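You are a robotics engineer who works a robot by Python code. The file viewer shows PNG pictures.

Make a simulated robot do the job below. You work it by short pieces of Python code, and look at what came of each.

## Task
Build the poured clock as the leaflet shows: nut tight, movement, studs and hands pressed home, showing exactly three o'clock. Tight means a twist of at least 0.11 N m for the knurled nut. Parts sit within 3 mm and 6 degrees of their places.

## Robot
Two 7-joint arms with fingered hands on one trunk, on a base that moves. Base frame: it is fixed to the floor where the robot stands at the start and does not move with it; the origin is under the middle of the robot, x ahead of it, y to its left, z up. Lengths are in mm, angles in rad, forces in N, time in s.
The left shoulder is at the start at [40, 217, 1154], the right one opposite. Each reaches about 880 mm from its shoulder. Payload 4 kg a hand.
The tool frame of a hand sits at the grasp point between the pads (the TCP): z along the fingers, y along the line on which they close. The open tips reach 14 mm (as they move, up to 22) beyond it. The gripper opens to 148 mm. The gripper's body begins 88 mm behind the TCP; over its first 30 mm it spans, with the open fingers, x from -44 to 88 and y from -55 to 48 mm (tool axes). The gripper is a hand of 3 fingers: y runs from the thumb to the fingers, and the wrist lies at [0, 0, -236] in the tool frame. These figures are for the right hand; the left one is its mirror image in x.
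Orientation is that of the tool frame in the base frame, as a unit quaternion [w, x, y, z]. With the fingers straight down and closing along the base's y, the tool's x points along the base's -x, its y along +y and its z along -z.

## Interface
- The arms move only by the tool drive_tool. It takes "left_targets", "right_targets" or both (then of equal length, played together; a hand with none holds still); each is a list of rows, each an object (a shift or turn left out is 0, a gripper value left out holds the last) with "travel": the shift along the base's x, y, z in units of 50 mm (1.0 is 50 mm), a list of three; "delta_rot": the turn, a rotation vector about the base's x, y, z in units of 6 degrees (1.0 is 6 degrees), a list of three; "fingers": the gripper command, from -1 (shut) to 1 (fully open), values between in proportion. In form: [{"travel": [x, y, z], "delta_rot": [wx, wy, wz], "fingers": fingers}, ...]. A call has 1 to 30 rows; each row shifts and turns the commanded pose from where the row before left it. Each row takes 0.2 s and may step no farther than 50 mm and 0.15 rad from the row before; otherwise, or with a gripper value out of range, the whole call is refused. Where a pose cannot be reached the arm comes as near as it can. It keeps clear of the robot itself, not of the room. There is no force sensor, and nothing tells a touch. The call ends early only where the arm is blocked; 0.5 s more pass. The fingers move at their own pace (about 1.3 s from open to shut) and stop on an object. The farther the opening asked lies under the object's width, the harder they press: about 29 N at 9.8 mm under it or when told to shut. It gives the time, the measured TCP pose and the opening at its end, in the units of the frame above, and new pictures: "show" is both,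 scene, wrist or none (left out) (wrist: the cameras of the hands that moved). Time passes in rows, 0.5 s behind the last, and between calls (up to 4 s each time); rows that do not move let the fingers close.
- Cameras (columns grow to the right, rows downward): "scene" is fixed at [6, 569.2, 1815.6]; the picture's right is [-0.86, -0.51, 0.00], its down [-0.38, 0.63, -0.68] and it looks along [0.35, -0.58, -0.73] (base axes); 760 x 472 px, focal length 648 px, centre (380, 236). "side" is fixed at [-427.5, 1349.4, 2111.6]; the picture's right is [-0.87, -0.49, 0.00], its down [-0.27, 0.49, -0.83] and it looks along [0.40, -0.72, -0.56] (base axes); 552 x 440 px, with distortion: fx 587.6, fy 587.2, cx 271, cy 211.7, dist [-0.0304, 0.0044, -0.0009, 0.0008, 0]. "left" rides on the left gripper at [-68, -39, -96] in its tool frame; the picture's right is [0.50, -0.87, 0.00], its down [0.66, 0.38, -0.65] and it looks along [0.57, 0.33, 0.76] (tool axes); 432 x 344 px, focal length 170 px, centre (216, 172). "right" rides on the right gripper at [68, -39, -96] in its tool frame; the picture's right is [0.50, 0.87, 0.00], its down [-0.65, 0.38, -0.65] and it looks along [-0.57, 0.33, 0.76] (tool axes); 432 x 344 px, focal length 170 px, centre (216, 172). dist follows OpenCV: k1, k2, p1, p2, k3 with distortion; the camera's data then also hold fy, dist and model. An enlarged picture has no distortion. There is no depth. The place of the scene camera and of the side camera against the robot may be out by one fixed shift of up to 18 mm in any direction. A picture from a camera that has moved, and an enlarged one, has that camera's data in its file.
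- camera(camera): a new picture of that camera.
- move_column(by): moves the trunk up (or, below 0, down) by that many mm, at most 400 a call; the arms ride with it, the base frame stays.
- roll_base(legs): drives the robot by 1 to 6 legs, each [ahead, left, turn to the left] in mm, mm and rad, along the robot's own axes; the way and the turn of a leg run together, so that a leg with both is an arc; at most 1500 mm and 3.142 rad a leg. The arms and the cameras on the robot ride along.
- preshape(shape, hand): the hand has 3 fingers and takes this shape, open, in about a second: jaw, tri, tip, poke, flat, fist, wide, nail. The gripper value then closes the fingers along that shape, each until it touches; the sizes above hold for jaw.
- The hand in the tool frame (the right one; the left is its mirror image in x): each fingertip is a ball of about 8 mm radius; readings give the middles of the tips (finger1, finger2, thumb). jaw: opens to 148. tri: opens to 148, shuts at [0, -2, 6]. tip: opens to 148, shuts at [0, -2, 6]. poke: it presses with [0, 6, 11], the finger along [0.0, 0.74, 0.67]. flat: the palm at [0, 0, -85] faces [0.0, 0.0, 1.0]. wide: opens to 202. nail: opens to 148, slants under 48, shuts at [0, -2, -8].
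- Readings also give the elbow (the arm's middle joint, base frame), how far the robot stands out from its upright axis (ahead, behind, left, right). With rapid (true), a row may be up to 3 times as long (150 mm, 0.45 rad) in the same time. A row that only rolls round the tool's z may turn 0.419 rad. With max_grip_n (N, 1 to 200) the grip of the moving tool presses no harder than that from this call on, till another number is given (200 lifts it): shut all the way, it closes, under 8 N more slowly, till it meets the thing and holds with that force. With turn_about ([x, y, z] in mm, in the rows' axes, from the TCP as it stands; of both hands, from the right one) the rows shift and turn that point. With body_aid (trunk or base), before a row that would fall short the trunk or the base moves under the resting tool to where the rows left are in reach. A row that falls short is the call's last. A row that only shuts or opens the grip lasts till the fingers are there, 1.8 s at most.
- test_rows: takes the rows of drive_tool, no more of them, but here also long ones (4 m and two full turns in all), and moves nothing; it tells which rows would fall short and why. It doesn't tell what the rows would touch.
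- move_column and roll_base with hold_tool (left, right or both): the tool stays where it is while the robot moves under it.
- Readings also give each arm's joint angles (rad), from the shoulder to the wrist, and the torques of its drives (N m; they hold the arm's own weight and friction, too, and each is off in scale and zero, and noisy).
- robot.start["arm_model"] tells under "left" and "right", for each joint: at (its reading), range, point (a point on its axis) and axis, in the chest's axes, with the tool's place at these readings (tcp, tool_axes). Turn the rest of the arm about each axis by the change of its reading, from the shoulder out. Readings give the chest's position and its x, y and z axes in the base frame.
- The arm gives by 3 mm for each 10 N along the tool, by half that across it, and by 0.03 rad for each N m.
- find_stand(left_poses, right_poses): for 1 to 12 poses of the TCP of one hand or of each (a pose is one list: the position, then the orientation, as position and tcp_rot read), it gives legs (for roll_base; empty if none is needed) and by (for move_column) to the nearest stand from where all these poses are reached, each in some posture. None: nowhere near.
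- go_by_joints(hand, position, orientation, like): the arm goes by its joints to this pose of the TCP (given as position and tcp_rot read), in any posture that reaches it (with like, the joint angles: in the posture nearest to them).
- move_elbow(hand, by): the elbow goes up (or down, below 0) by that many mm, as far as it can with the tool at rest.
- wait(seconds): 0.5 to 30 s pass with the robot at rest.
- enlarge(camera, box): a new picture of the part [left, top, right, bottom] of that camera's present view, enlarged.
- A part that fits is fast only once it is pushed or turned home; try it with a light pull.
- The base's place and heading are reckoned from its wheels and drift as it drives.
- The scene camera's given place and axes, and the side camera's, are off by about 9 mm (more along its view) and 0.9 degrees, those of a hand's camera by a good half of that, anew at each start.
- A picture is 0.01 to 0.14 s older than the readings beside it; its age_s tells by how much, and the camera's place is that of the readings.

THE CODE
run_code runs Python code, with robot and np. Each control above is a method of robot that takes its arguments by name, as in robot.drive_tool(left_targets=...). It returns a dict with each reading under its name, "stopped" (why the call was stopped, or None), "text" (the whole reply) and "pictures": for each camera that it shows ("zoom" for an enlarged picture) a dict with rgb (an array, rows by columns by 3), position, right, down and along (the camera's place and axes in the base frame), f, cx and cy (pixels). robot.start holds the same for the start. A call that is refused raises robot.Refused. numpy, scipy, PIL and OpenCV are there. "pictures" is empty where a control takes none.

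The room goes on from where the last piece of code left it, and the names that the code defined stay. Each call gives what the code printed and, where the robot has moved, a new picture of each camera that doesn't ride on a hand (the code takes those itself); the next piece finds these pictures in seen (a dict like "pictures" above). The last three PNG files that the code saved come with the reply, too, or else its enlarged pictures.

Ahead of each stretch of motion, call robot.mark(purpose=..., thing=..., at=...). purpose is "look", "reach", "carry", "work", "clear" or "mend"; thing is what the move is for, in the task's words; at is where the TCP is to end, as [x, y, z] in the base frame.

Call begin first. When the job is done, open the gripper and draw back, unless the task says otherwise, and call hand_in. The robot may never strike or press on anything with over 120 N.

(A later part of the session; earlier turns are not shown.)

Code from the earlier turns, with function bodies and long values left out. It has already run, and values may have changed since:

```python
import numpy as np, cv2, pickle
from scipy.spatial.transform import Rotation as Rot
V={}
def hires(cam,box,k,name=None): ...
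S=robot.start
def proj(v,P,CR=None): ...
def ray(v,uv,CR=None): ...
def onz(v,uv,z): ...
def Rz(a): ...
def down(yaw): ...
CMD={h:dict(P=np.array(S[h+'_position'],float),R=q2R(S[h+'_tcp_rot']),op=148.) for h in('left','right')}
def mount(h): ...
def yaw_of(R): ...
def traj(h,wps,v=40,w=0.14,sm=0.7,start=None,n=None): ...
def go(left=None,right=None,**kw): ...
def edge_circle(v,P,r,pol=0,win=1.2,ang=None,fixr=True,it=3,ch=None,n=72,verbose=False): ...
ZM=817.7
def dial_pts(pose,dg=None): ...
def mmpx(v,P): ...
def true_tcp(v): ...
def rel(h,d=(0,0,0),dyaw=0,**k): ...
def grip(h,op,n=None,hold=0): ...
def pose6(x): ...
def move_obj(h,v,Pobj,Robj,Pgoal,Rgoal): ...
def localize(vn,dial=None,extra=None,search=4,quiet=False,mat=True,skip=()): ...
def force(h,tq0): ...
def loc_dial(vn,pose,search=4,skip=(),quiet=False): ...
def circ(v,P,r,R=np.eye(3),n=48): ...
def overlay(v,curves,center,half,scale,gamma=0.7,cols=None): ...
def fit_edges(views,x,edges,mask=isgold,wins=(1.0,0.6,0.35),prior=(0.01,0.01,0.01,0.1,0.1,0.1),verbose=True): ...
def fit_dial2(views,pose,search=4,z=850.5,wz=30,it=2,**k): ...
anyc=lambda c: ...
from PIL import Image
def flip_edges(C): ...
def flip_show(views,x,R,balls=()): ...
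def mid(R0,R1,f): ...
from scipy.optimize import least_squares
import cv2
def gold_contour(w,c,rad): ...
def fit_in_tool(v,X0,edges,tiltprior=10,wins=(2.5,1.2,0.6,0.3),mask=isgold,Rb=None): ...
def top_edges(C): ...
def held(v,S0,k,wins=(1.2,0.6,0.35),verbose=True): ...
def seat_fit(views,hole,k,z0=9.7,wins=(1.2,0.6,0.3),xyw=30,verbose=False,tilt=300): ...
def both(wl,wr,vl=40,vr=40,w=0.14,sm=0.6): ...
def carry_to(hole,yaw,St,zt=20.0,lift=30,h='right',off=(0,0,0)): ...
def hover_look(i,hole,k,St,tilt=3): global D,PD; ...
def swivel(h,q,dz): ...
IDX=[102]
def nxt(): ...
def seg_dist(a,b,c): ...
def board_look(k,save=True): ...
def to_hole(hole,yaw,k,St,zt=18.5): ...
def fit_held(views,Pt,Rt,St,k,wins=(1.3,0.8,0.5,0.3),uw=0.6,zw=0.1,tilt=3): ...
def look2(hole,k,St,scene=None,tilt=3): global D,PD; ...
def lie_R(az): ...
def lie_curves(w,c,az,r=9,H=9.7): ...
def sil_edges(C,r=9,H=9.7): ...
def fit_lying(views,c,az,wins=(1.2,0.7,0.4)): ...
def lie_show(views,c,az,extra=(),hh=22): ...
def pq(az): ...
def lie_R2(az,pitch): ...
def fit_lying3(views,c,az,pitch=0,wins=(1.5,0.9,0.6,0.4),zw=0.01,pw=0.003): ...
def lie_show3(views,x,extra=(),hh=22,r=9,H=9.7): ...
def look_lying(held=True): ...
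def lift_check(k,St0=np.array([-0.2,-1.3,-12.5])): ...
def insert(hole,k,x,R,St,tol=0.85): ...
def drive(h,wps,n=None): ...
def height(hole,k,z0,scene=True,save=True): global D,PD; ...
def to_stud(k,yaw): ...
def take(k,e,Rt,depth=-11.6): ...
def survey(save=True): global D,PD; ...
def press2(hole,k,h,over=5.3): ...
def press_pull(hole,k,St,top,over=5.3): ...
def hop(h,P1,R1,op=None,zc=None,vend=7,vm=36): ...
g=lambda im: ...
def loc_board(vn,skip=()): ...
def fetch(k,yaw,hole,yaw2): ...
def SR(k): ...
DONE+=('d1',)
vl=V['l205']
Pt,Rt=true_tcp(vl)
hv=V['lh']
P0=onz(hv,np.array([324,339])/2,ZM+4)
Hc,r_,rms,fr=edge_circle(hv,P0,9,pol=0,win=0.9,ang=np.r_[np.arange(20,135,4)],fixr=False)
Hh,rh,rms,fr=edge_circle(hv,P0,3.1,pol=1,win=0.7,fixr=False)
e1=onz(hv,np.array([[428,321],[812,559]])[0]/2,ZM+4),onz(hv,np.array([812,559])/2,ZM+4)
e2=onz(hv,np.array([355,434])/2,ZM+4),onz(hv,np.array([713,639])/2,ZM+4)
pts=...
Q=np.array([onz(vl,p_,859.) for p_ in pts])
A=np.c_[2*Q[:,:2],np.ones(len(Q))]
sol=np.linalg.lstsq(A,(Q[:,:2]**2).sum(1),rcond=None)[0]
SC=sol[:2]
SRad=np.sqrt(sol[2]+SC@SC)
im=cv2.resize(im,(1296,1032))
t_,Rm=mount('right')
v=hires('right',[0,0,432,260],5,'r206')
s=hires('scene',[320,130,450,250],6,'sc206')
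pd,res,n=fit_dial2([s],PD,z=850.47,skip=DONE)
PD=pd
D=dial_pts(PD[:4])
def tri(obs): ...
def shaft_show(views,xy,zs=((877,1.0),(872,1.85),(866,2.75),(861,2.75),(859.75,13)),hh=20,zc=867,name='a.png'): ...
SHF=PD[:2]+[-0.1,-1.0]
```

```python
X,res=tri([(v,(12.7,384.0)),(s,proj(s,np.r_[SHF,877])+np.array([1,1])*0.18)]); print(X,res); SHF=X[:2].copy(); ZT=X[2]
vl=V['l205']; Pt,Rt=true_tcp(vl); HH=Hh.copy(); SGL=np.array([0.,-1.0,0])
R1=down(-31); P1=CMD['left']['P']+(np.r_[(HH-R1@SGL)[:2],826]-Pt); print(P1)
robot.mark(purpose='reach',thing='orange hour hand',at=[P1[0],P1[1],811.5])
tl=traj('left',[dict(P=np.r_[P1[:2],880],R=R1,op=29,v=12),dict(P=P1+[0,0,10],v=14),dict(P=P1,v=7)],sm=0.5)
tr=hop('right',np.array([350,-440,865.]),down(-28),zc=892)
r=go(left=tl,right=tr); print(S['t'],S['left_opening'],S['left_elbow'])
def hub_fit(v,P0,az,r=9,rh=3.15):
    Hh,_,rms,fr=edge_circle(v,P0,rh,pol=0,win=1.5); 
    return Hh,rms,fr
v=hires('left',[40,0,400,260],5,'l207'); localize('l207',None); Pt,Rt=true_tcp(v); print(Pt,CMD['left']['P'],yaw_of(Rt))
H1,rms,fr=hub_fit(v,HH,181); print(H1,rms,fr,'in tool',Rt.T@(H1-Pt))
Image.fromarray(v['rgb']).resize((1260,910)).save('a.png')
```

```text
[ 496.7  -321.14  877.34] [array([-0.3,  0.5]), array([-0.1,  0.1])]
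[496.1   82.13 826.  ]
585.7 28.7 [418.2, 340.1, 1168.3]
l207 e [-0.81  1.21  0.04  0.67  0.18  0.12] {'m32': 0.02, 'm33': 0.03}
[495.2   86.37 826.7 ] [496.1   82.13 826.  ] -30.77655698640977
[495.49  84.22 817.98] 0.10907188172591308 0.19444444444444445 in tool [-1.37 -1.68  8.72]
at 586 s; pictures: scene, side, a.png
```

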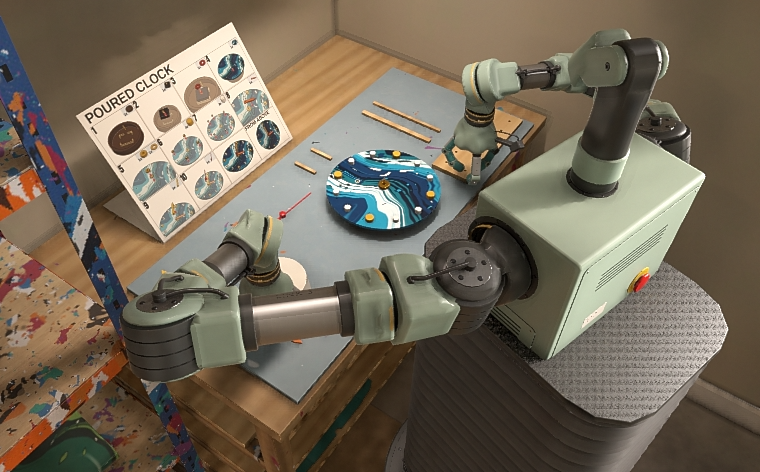

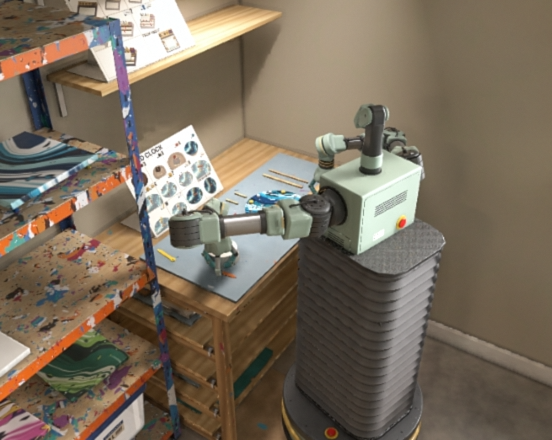

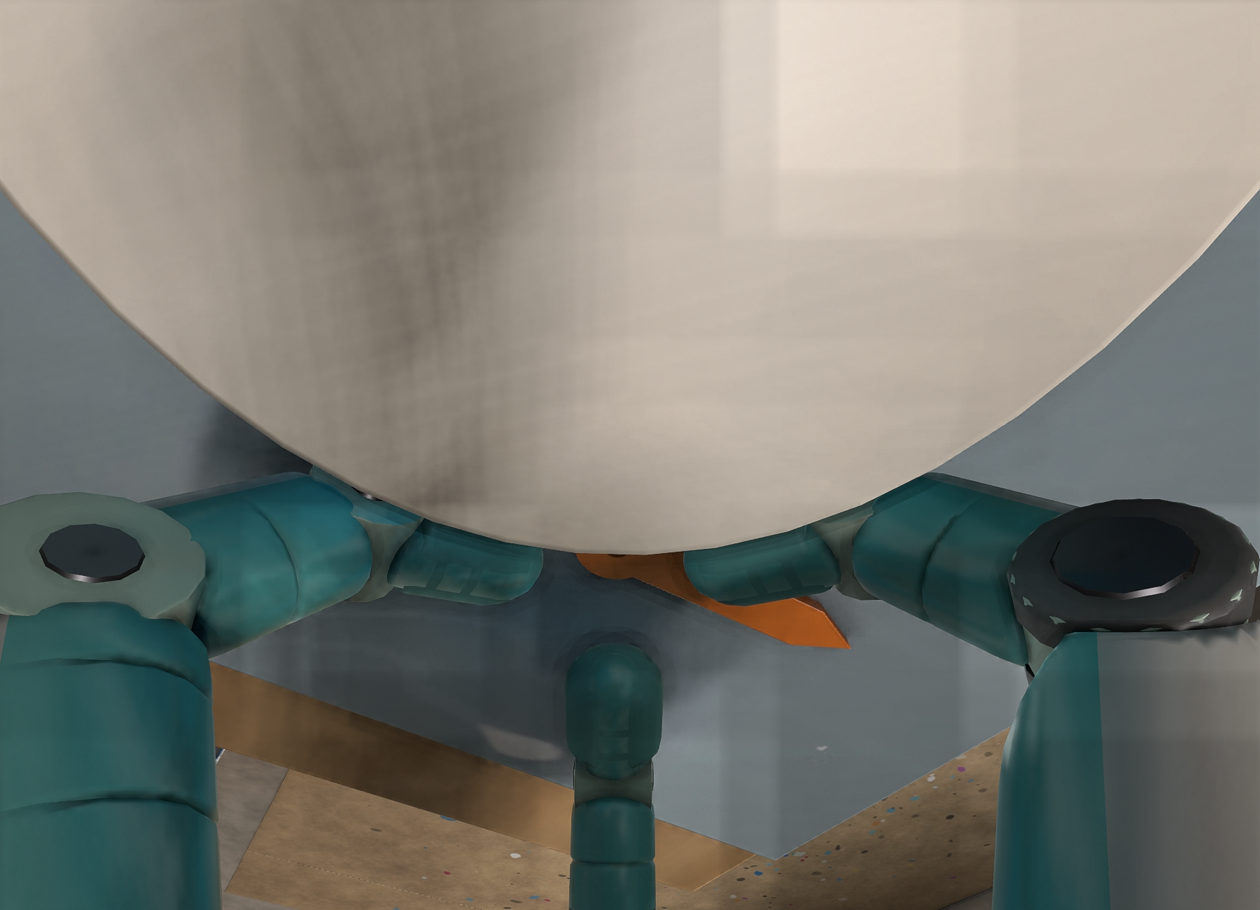

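```python
def hand_outline(Hc,az,L,w=6,r=9,rh=3.15,Ls=None,R=None):
    p,q=pq(az); Ls=Ls or L-15; a0=np.arcsin(w/r); a=np.linspace(a0,2*np.pi-a0,40)
    loc=np.r_[np.c_[r*np.cos(a),r*np.sin(a)],[[Ls,-w],[L,0],[Ls,w],[r*np.cos(a0),w]]]
    b=np.linspace(0,2*np.pi,30); hole=np.c_[rh*np.cos(b),rh*np.sin(b)]
    Rm=np.c_[p,q] if R is None else R[:,:2]
    return [Hc+loc@Rm.T,Hc+hole@Rm.T]
def hand_show(views,outl,c,hh=45,name='a.png',sz=700,extra=()):
    ims=[]
    for w in views:
        h=int(hh/mmpx(w,c)); im=overlay(w,[proj(w,o) for o in outl]+[circ(w,e,r) for e,r in extra],proj(w,c),h,sz/2/h,gamma=0.7)[0]; ims.append(cv2.resize(im,(sz,sz)))
    Image.fromarray(np.hstack(ims)).save(name)
tipw=onz(v,np.array([850,649])/0.7,818); print('tip',tipw)
Q,_,rms,fr=edge_circle(v,HH,9,pol=0,win=1.5,ang=np.arange(45,138,3)); print(Q,rms,fr,Rt.T@(Q-Pt))
hand_show([v],hand_outline(HH,181.3,65.5,Ls=50),HH+[-25,0,0],hh=42,sz=1000)
```

```text
tip [431.78  83.59 818.  ]
[495.2   84.86 817.98] 0.02809355660290126 1.0 [-0.79 -1.27  8.72]
at 586 s; pictures: a.png
```

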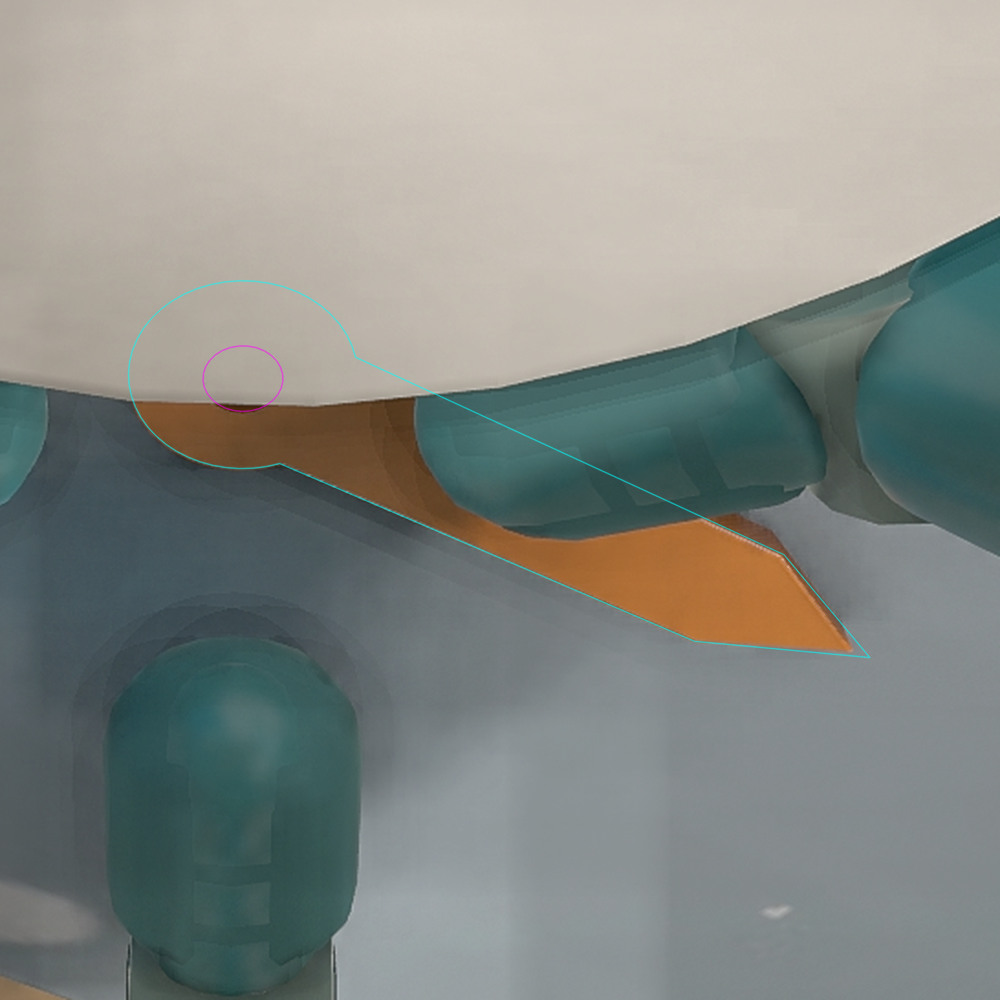

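```python
tq0=np.array(S['left_joint torques'])
r=go(left=traj('left',[rel('left',(0.1,-0.2,-15.7))],v=5,sm=0.45)); print(S['left_position'],CMD['left']['P'],S['left_fingertips'],force('left',tq0))
v=hires('left',[40,0,400,260],5,'l208'); localize('l208',None); Pt,Rt=true_tcp(v); print(Pt)
r=grip('left',0,n=5); print(S['t'],S['left_opening'],S['left_fingertips'])
r=go(left=[rel('left',(0,0,z),op=0) for z in(4,12,20)]); print(S['t'],S['left_opening'],S['left_fingertips'])
v=hires('left',[40,0,400,260],5,'l209'); localize('l209',None); Pt,Rt=true_tcp(v); print(Pt)
Image.fromarray(v['rgb'][550:1150,500:1400]).save('a.png')
s=hires('side',[195,235,255,285],6); Image.fromarray(s['rgb']).resize((1080,900),Image.BICUBIC).save('b.png')
```

```text
[497.5, 82.2, 812.4] [496.2   81.93 810.3 ] [[-18.7, 10.4, -8.4], [18.5, 11.2, -8.3], [-0.1, -23.2, -8.4]] [ 4.12 -4.45 -4.23]
l208 e [-1.76  2.48 -0.45  0.54 -0.14  0.31] {'m32': 0.04, 'm33': 0.05}
[495.44  84.92 811.03]
588.0 15.8 [[-13.1, 6.7, -8.0], [13.3, 7.7, -8.0], [-0.1, -15.0, -7.7]]
589.2 14.4 [[-11.1, 7.1, -8.5], [12.9, 6.9, -9.1], [-0.1, -15.1, -9.2]]
l209 e [-0.46  2.41  0.02  1.59 -1.04  0.69] {'m32': 0.05, 'm33': 0.06}
[495.39  86.08 829.85]
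at 589 s; pictures: scene, side, a.png, b.png
```

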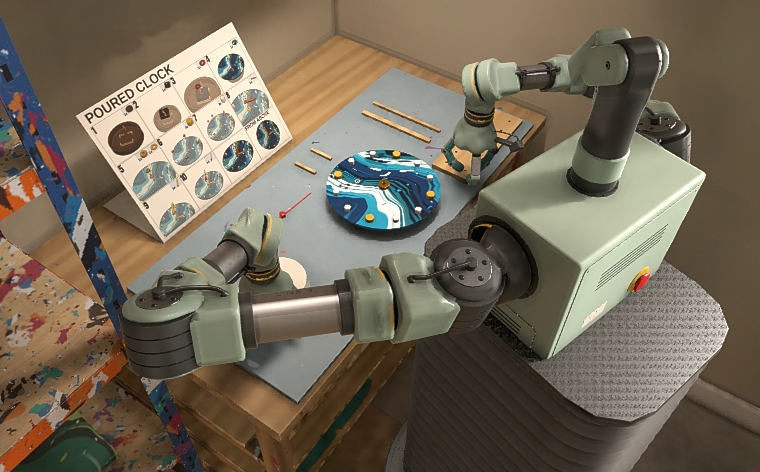

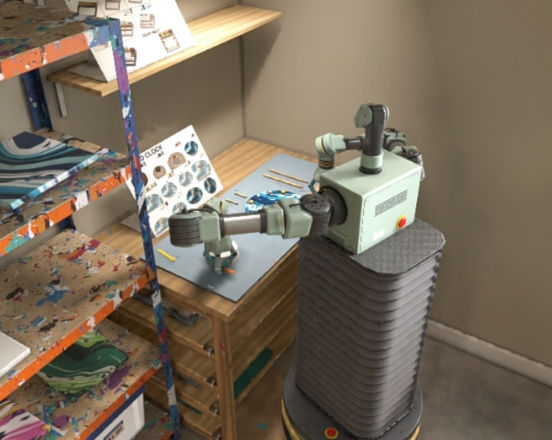

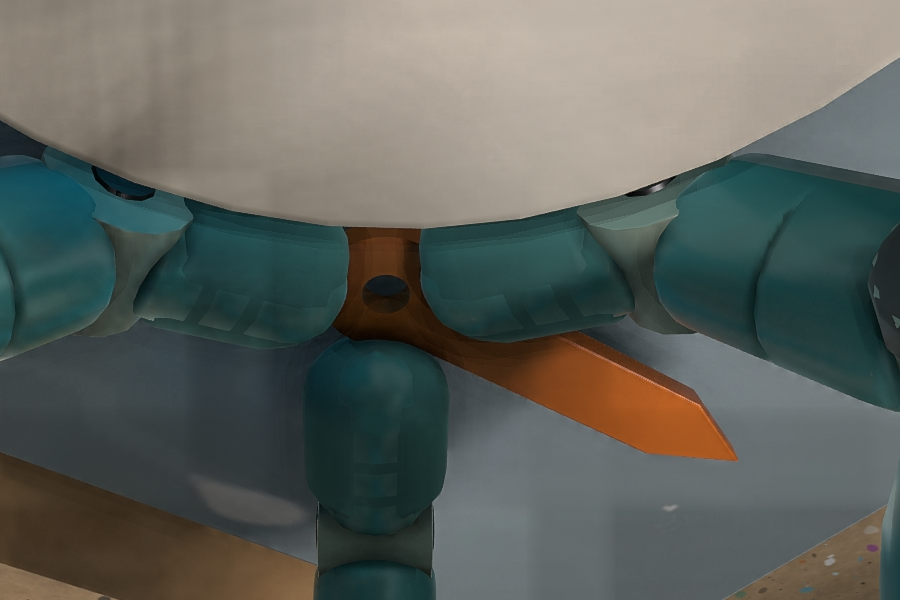

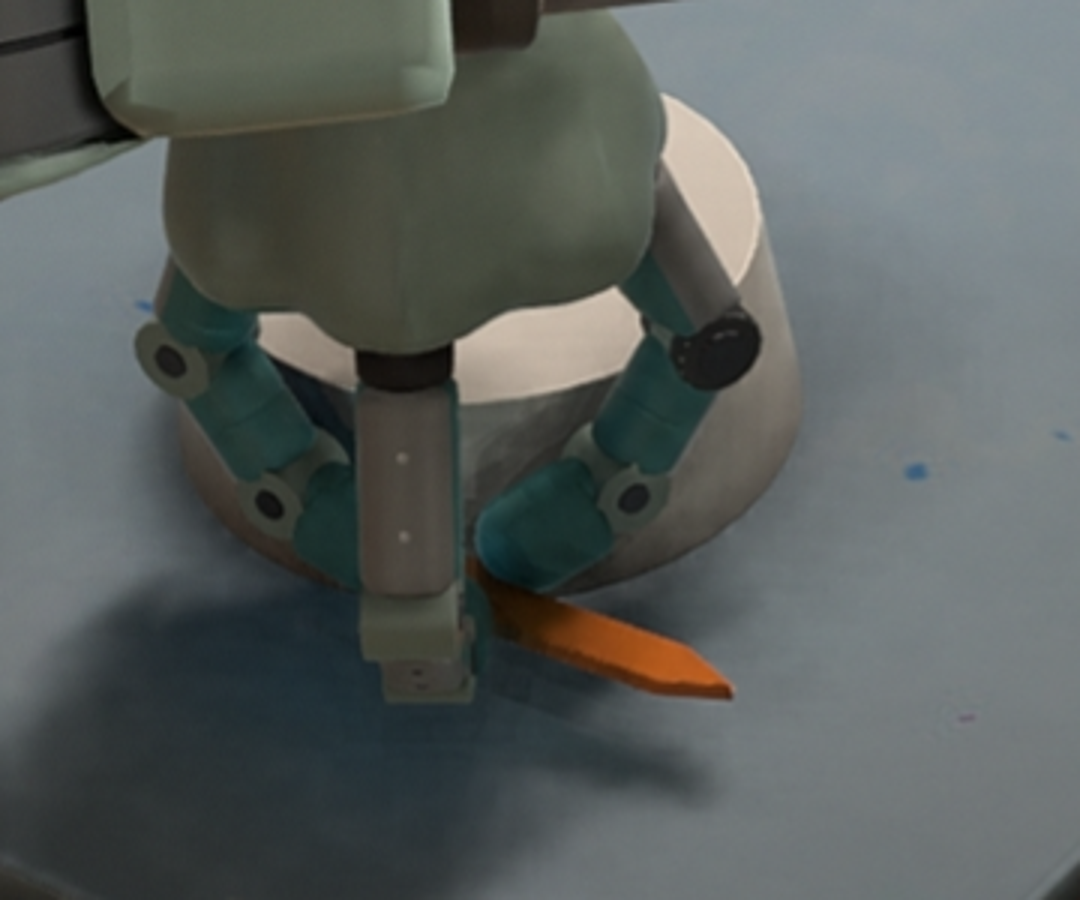

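```python
def isorange(c): c=np.asarray(c,float); return (c[...,0]>1.45*c[...,1])&(c[...,0]>2.0*c[...,2])
HOUR=dict(L=63.6,Ls=50.,w=6.,r=9.,rh=3.15,mask=isorange)
def plate_edges(sp,hole=True,hub=True,smin=9):
    L,Ls,w,r,rh=[sp[k] for k in('L','Ls','w','r','rh')]
    def f(C):
        E=[]
        if hole:
            for a in np.radians(np.arange(0,360,12)): E.append(([rh*np.cos(a),rh*np.sin(a),0],[-np.sin(a),np.cos(a),0]))
        if hub:
            for a in np.radians(np.arange(50,311,7)): E.append(([r*np.cos(a),r*np.sin(a),0],[-np.sin(a),np.cos(a),0]))
        for sg in(1,-1):
            for x in np.arange(smin,Ls-1,2.0): E.append(([x,sg*w,0],[1,0,0]))
            t=np.array([L-Ls,-sg*(w-sp.get('wt',0.3)),0]); 
            for u in np.linspace(0.1,0.9,8): E.append((np.array([Ls,sg*w,0])+t*u,t/np.linalg.norm(t)))
        return np.array([e[0] for e in E],float),np.array([e[1] for e in E],float)
    return f
def fit_plate(views,x0,sp,wins=(1.5,0.9,0.5,0.3),prior=(.02,.02,.02,.3,1,1),**k):
    return fit_edges(views,x0,plate_edges(sp,**k),mask=sp['mask'],wins=wins,prior=prior)
def plate_show(views,x,sp,hh=45,name='a.png',sz=700,extra=()):
    R=pose6(x); hand_show(views,hand_outline(x[:3],0,sp['L'],w=sp['w'],r=sp['r'],rh=sp['rh'],Ls=sp['Ls'],R=R),x[:3]+R[:,0]*sp['L']*0.4,hh,name,sz,extra)
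# first on the mat, to check the model
xm,Rm_=fit_plate([V['l207']],np.r_[HH,np.radians(181.3),0,0],HOUR,hole=False,prior=(.02,.02,100,.3,100,100))
def pnp_pts(v,x0,pts,uvs,prior=(.02,.02,.02,.3,2,2)):
    x0=np.array(x0,float); f=lambda x:np.r_[(proj(v,np.array(pts,float)@pose6(x).T+x[:3])-np.array(uvs)).ravel()*0.15,(x-x0)*prior]
    return least_squares(f,x0).x
o=np.array([500,550])
x0=pnp_pts(v,np.r_[Pt+Rt@[-0.4,-1.2,-7],np.radians(181.3),0,0],[[0,0,0],[63.6,0,0],[50,6,0],[50,-6,0]],np.array([[386,293],[737,460],[699,403],[648,454]])+o)
xh,Rh=fit_plate([v],x0,HOUR); print('in tool',Rt.T@(xh[:3]-Pt),'blade az in tool frame rel. yaw',np.degrees(xh[3])-yaw_of(Rt),'normal in tool',Rt.T@Rh[:,2]); plate_show([v],xh,HOUR,42,sz=1000)
```

```text
pos [495.16  84.84 817.98] yaw 181.0 tilt deg [-0.   -0.58] n [53] med 0.026
pos [494.94  84.36 835.9 ] yaw 179.3 tilt deg [1.49 1.32] n [88] med 0.026
in tool [-0.49 -1.72 -6.04] blade az in tool frame rel. yaw 210.1437279754074 normal in tool [-0.03 -0.01 -1.  ]
at 589 s; pictures: a.png
```

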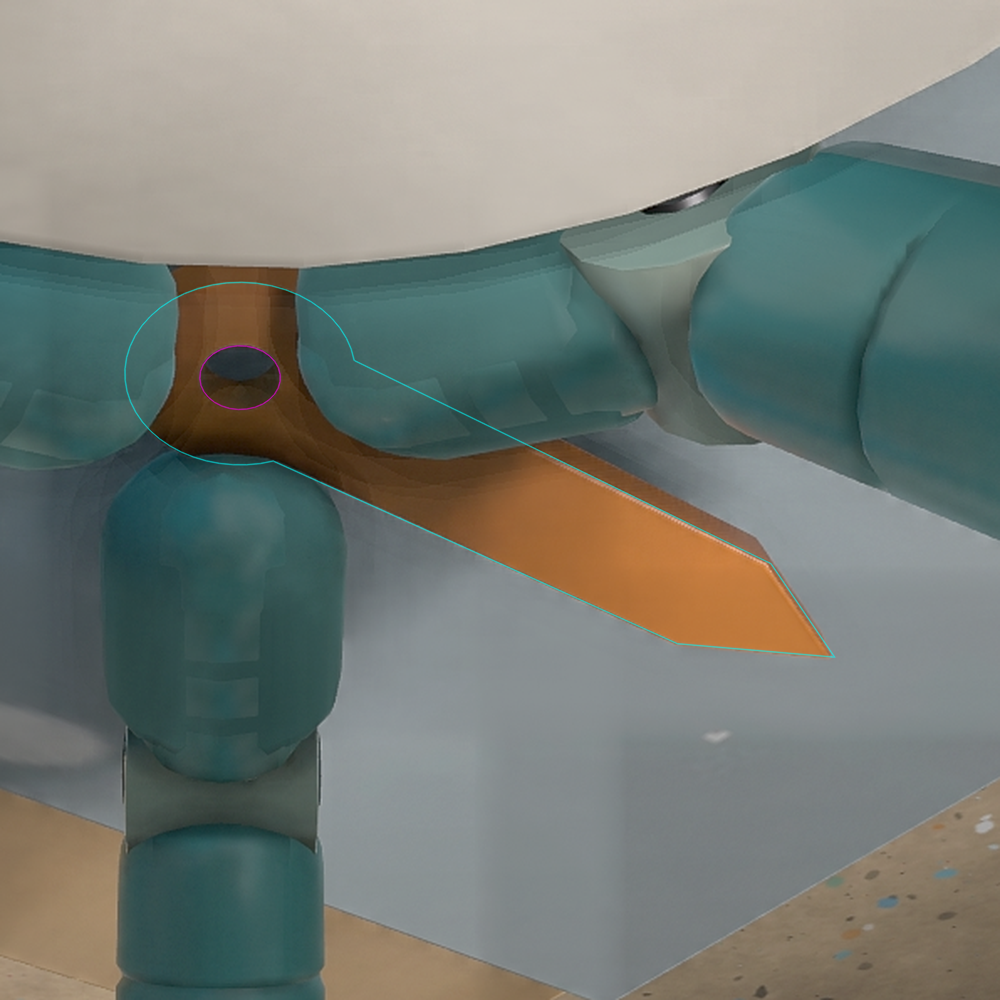

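```python
SH_T=Rt.T@(xh[:3]-Pt); RH_T=Rt.T@Rh
az3=np.degrees(PD[3])-90; R1=Rz(np.radians(az3))@RH_T.T
# keep the hand upright: only the yaw is taken from the fit
R1=down(az3+360-210.14); LOFF=np.array([0.7,-2.2,0.3])
P1=np.r_[SHF,ZT+5+4]-R1@SH_T+LOFF; print(P1)
robot.mark(purpose='carry',thing='orange hour hand onto the shaft, pointing at 3',at=[P1[0],P1[1],859.5])
c=CMD['left']; u=np.r_[(P1-c['P'])[:2],0]; u/=np.linalg.norm(u)
w=[dict(P=np.r_[c['P'][:2],872],v=11),dict(P=np.r_[c['P'][:2],896]+u*30,R=mid(c['R'],R1,0.08),v=20),dict(P=np.r_[P1[:2],896]-u*18,R=mid(c['R'],R1,0.96),v=28,w=0.12),dict(P=P1+[0,0,5],R=R1,v=11),dict(P=P1,v=5)]
t=traj('left',w,sm=0.8); print(len(t))
r=go(left=t); print(S['t'],S['left_opening'],S['left_fingertips'],S['left_joint angles'],S['left_elbow'])
def lookL(sp,SH_T,RH_T,hole=True,right=True,wins=(1.2,0.7,0.4,0.3)):
    global PD,D
    i=nxt(); v=hires('left',[20,0,412,270],5,'l%d'%i); s=hires('scene',[320,130,450,250],6,'sc%d'%i)
    pd,res,n=fit_dial2([s],PD,z=850.47,skip=DONE); print('dial',pd[:3],np.degrees(pd[3:]),n)
    if n[0]>20: PD=pd; D=dial_pts(PD[:4])
    loc_dial('l%d'%i,PD,skip=DONE); Pt,Rt=true_tcp(v); print('cmd-true',CMD['left']['P']-Pt)
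    R0=Rt@RH_T; yaw=np.arctan2(R0[1,0],R0[0,0]); rv=Rot.from_matrix(R0@Rz(-yaw)).as_rotvec()
    x,R=fit_plate([v],np.r_[Pt+Rt@SH_T,yaw,rv[:2]],sp,hole=hole,wins=wins,prior=(.02,.02,0.3,.3,1,1))
    print('hub top - shaft',x[:2]-SHF,'z %.2f'%x[2],'angle from 12: %.2f'%((np.degrees(PD[3]-x[3])+180)%360-180),'in tool',Rt.T@(x[:3]-Pt))
    vs=[v]
    if right:
        q=hires('right',[235,215,335,295],6,'r%d'%i); loc_dial('r%d'%i,PD,skip=DONE,quiet=True); vs.append(q)
    plate_show(vs,x,sp,hh=42,extra=[(np.r_[SHF,ZT],1.0)])
    return x,R,Pt,Rt
xh,Rh,Pt,Rt=lookL(HOUR,SH_T,RH_T)
Image.fromarray(V['l%d'%IDX[0]]['rgb']).resize((1176,810)).save('b.png')
```

```text
[ 495.61 -323.33  880.59]
25
595.4 14.4 [[-10.5, 5.4, -8.5], [12.9, 6.9, -9.1], [0.4, -15.0, -8.8]] [1.58, 0.11, -1.696, 1.482, -2.094, 1.726, 0.916] [501.7, -33.1, 1151.9]
dial [ 497.1  -320.62  850.47] [14.27  0.03 -0.12] [13]
l206 n 21 med 0.08 max 1.23 e [ 0.43 -2.06  0.34  0.22  0.4  -0.46]
cmd-true [-0.09 -1.41  0.72]
pos [ 498.09 -321.86  885.95] yaw -77.0 tilt deg [-2.15  0.64] n [87] med 0.028
hub top - shaft [ 1.39 -0.73] z 885.95 angle from 12: 91.25 in tool [-0.74 -2.32 -6.06]
at 595 s; pictures: scene, side, a.png, b.png
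```

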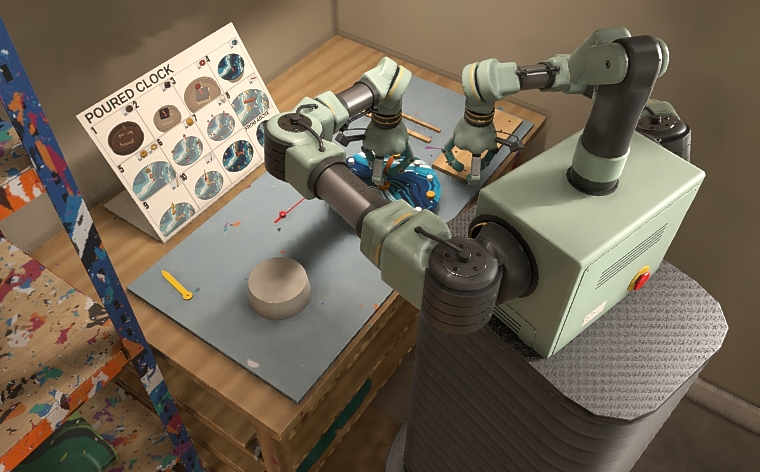

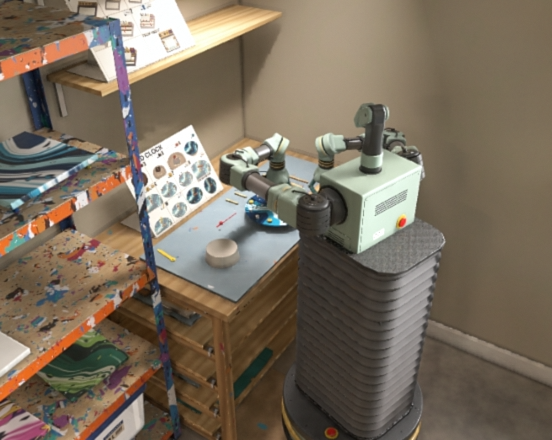

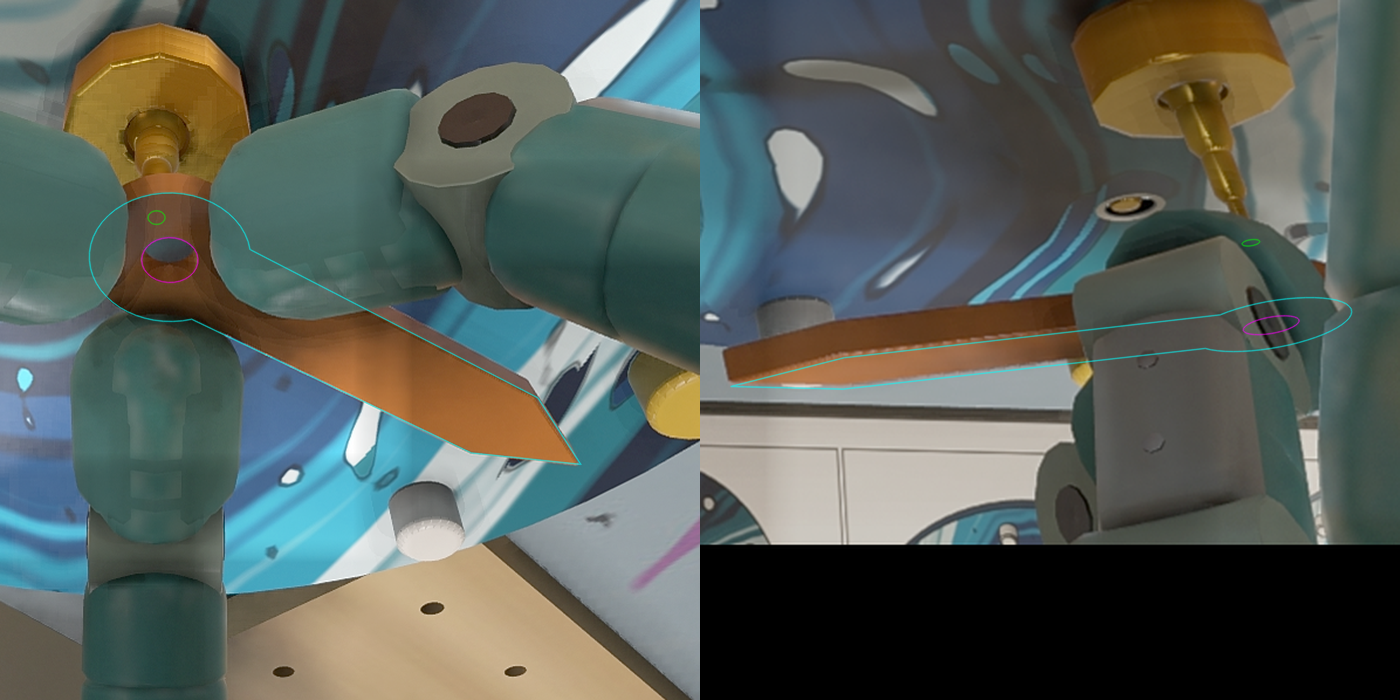

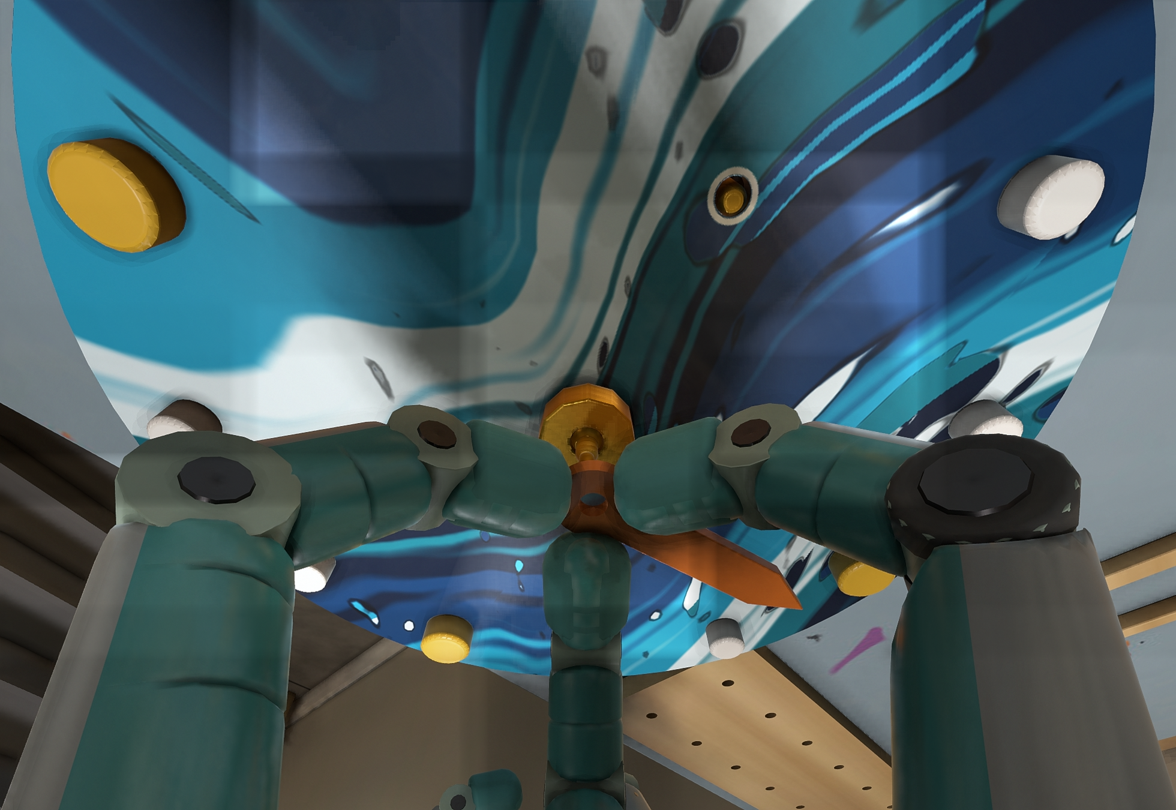

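```python
SH_T=Rt.T@(xh[:3]-Pt); RH_T=Rt.T@Rh; e=xh[:2]-SHF
r=go(left=traj('left',[rel('left',(-e[0]*0.85,-e[1]*0.85,-2.5),dyaw=1.25),rel('left',(-e[0]*0.85,-e[1]*0.85,-(xh[2]-877.6)),dyaw=1.25)],v=3,sm=0.4)); print(S['left_opening'])
xh,Rh,Pt,Rt=lookL(HOUR,SH_T,RH_T)
v=V['l%d'%IDX[0]]; plate_show([v],np.r_[xh],dict(HOUR,L=0.1,Ls=0.05),hh=14,name='b.png',extra=[(np.r_[SHF,ZT],1.0)])
```

```text
14.3
dial [ 497.05 -320.47  850.47] [14.2  -0.05  0.05] [12]
l207 n 19 med 0.05 max 0.48 e [-0.   -1.41  0.32  0.35  0.1  -2.39]
cmd-true [-0.42 -0.25  0.37]
pos [ 497.54 -322.39  877.95] yaw -74.9 tilt deg [-1.89  3.38] n [85] med 0.024
hub top - shaft [ 0.83 -1.25] z 877.95 angle from 12: 89.10 in tool [-0.74 -2.57 -6.08]
at 596 s; pictures: scene, side, a.png, b.png
```

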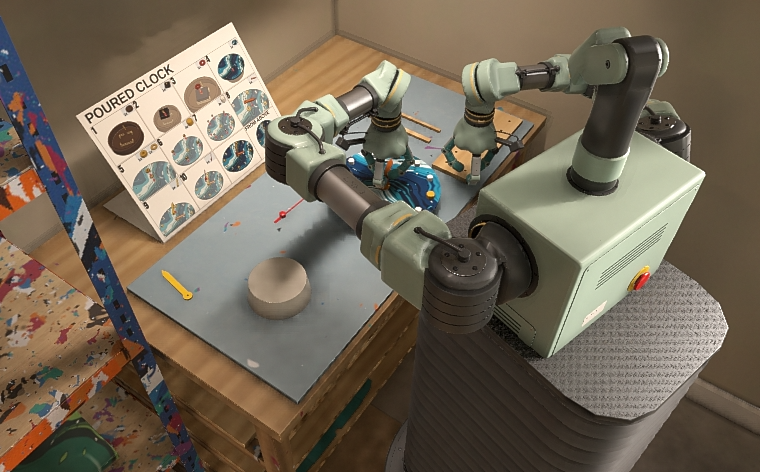

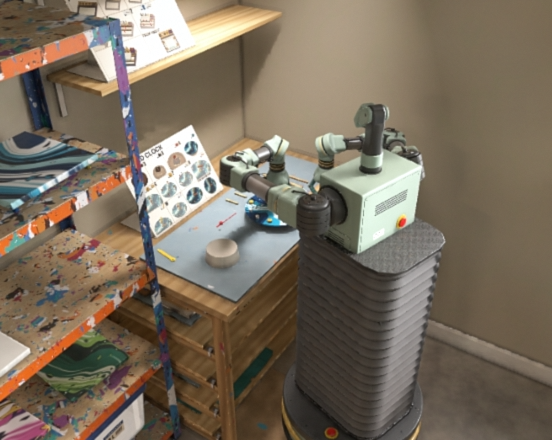

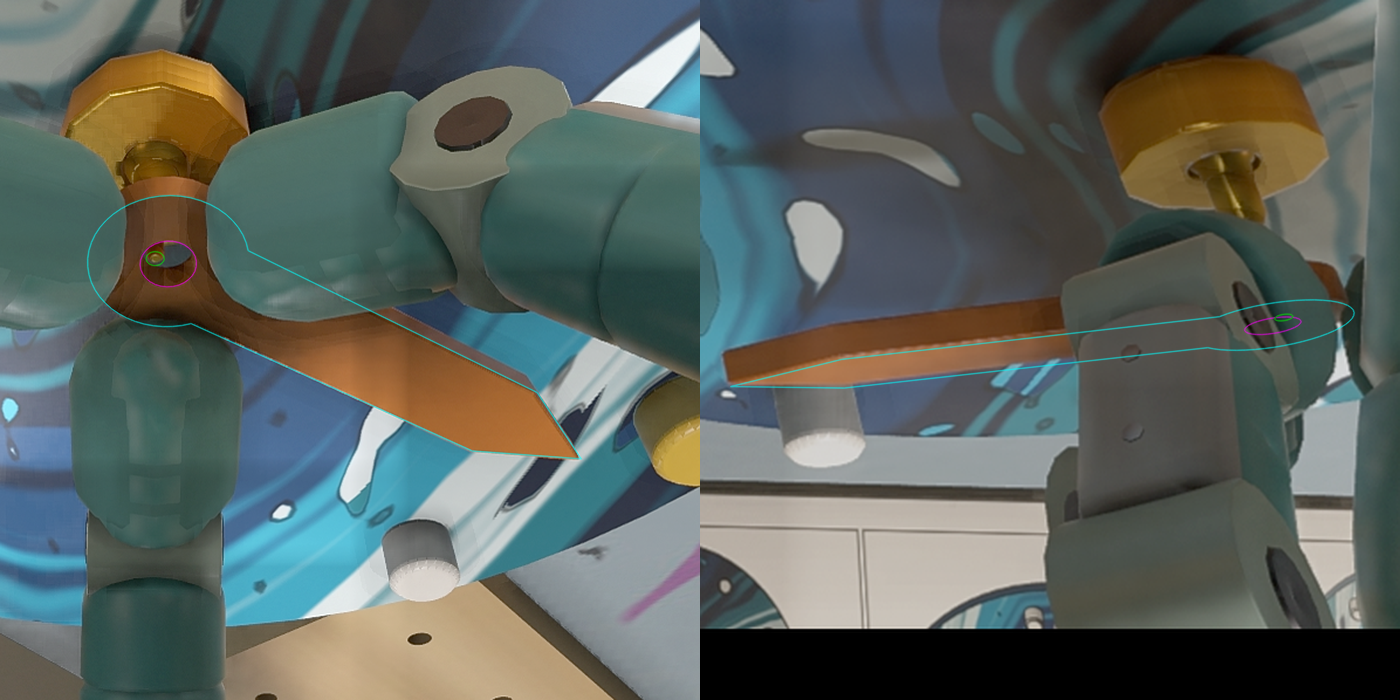

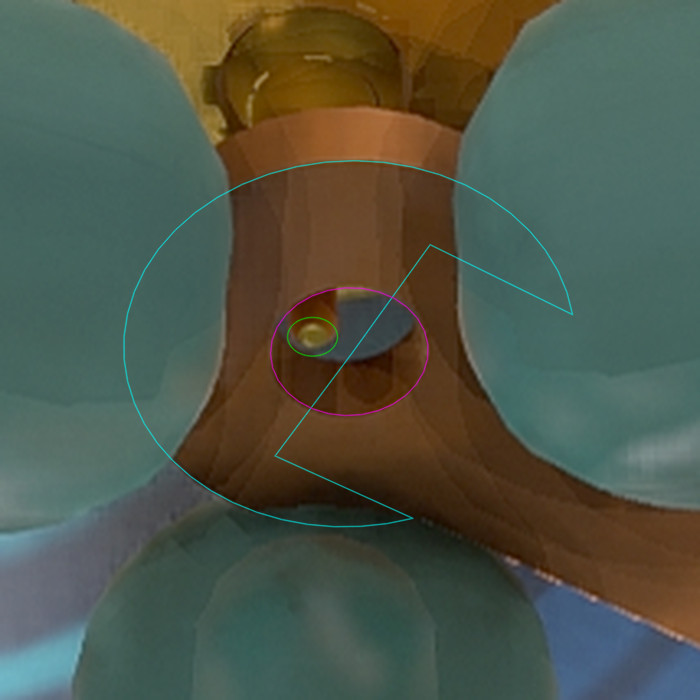

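```python
SH_T=Rt.T@(xh[:3]-Pt); RH_T=Rt.T@Rh; e=xh[:2]-SHF
r=go(left=traj('left',[rel('left',(-e[0]*0.9,-e[1]*0.9,-0.8),dyaw=-0.5),rel('left',(-e[0]*0.9,-e[1]*0.9,-(xh[2]-871.0)),dyaw=-0.5)],v=2.5,sm=0.4)); print(S['left_opening'])
xh,Rh,Pt,Rt=lookL(HOUR,SH_T,RH_T,hole=False)
def hub_show(v,x,sp,name='b.png'):
    R=pose6(x); c=x[:3]; h=int(14/mmpx(v,c)); cs=[circ(v,c,sp['r'],R),circ(v,c,sp['rh'],R),circ(v,np.r_[SHF,ZT],1.0),circ(v,np.r_[SHF,c[2]],1.85)]
    Image.fromarray(cv2.resize(overlay(v,cs,proj(v,c),h,350/h,gamma=0.6)[0],(700,700))).save(name)
hub_show(V['l%d'%IDX[0]],xh,HOUR)
```

```text
14.3
dial [ 496.96 -320.39  850.47] [14.09 -0.07  0.13] [11]
l208 n 20 med 0.05 max 0.64 e [ 0.99 -0.97  0.29  0.22  0.17 -2.63]
cmd-true [ 0.25 -0.59  0.16]
pos [ 496.14 -321.01  871.16] yaw -75.6 tilt deg [-1.76  3.92] n [60] med 0.029
hub top - shaft [-0.56  0.13] z 871.16 angle from 12: 89.84 in tool [-0.69 -2.62 -6.03]
at 598 s; pictures: scene, side, a.png, b.png
```

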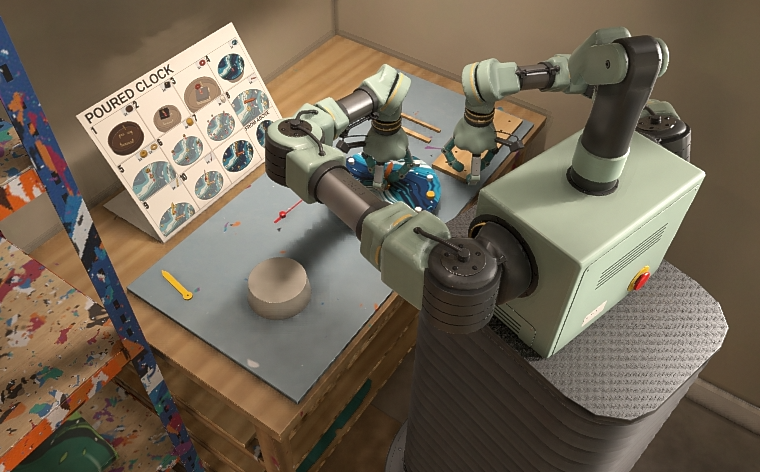

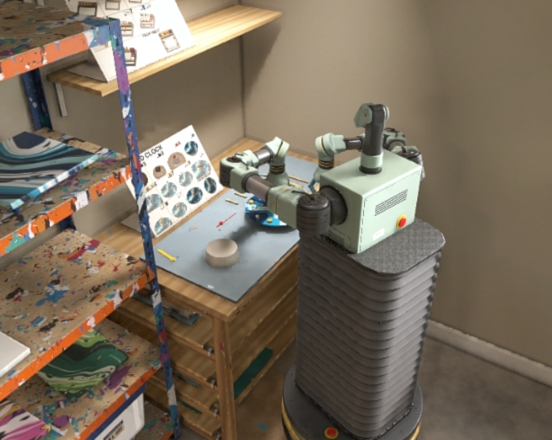

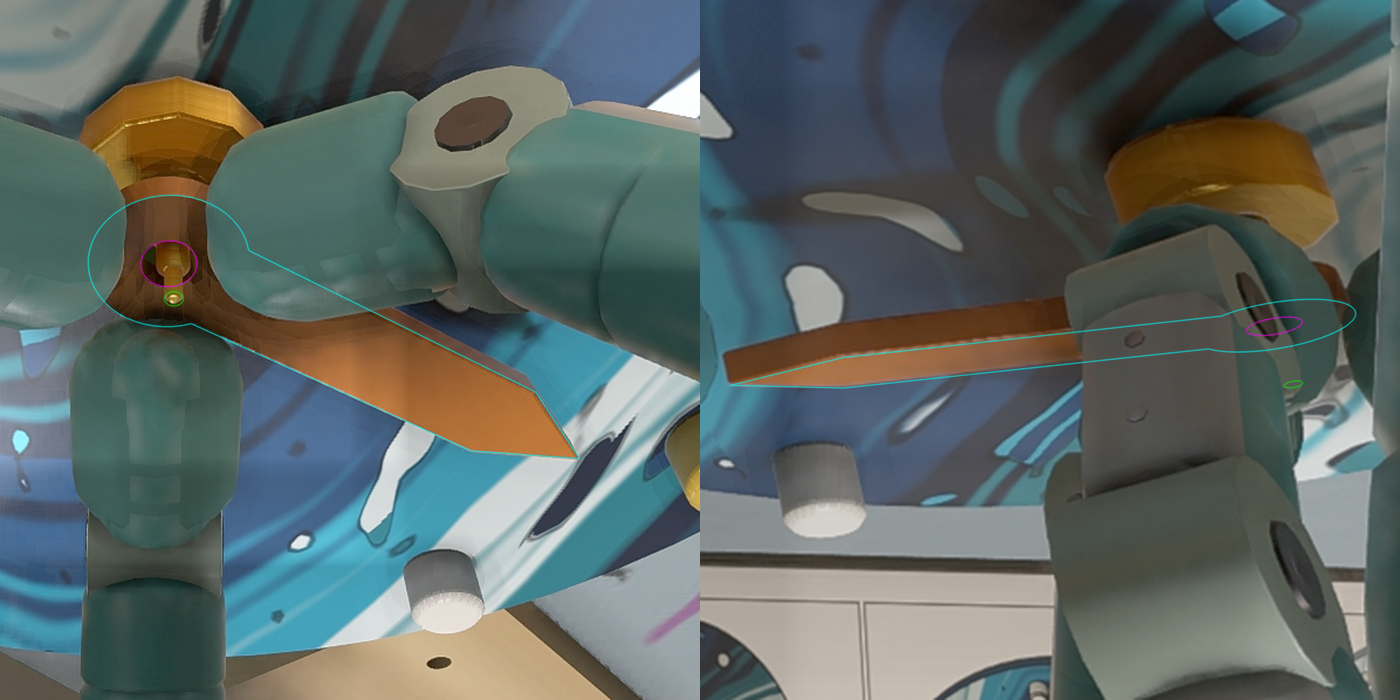

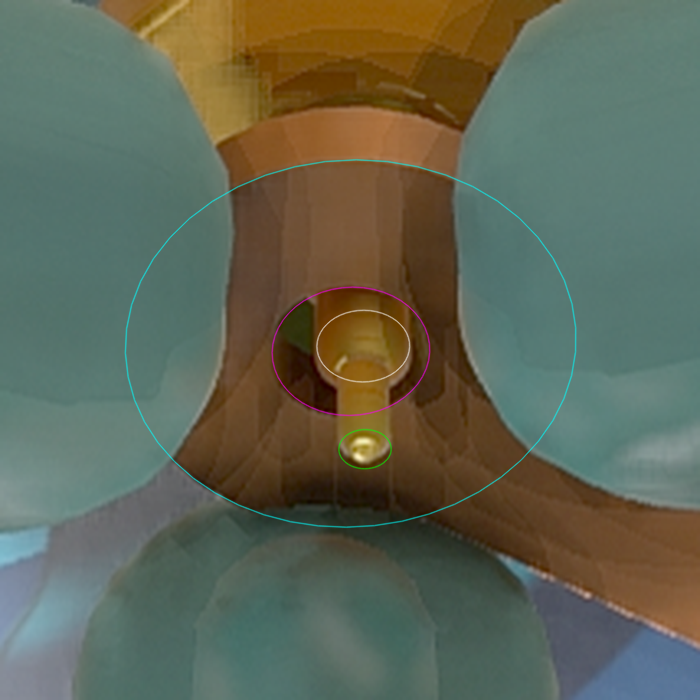

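```python
SH_T=Rt.T@(xh[:3]-Pt); RH_T=Rt.T@Rh; v=V['l%d'%IDX[0]]
Rg=Rot.from_rotvec(np.r_[xh[4:]*0.25,0]).as_matrix()@Rz(PD[3]-np.pi/2)
w=move_obj('left',v,xh[:3],Rh,np.r_[xh[:2]+0.8*(SHF-xh[:2]),xh[2]-0.3],Rg); w['op']=0
r=go(left=traj('left',[w],v=2,w=0.03,sm=0.3))
xh,Rh,Pt,Rt=lookL(HOUR,SH_T,RH_T,hole=False,right=False); e=xh[:2]-SHF
if np.linalg.norm(e)<1.0:
    tq0=np.array(S['left_joint torques'])
    r=go(left=traj('left',[rel('left',(-0.5*e[0],-0.5*e[1],-0.6)),rel('left',(-0.5*e[0],-0.5*e[1],-(xh[2]-867.2)))],v=1.8,sm=0.3)); print(S['left_opening'],force('left',tq0))
    SH_T=Rt.T@(xh[:3]-Pt); RH_T=Rt.T@Rh
    xh,Rh,Pt,Rt=lookL(HOUR,SH_T,RH_T,hole=False)
hub_show(V['l%d'%IDX[0]],xh,HOUR)
```

```text
dial [ 497.09 -320.56  850.47] [14.22 -0.   -0.03] [8]
l209 n 23 med 0.09 max 0.99 e [ 0.46 -2.01 -0.08 -0.25 -0.96 -1.23]
cmd-true [ 0.17 -0.79  0.28]
pos [ 496.16 -320.78  870.64] yaw -75.1 tilt deg [-1.55 -2.47] n [54] med 0.057
hub top - shaft [-0.54  0.35] z 870.64 angle from 12: 89.34 in tool [-0.67 -2.09 -5.95]
14.3 [ 1.13 -2.26  0.33]
dial [ 497.08 -320.56  850.47] [14.22 -0.01 -0.04] [8]
l210 n 24 med 0.09 max 1.32 e [ 0.16 -1.82  0.03 -0.11  0.1  -0.92]
cmd-true [ 0.11 -0.55 -0.3 ]
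pos [ 496.45 -321.46  867.67] yaw -75.0 tilt deg [-0.64 -1.19] n [53] med 0.055
hub top - shaft [-0.25 -0.33] z 867.67 angle from 12: 89.27 in tool [-0.4  -2.12 -5.85]
at 600 s; pictures: scene, side, a.png, b.png
```

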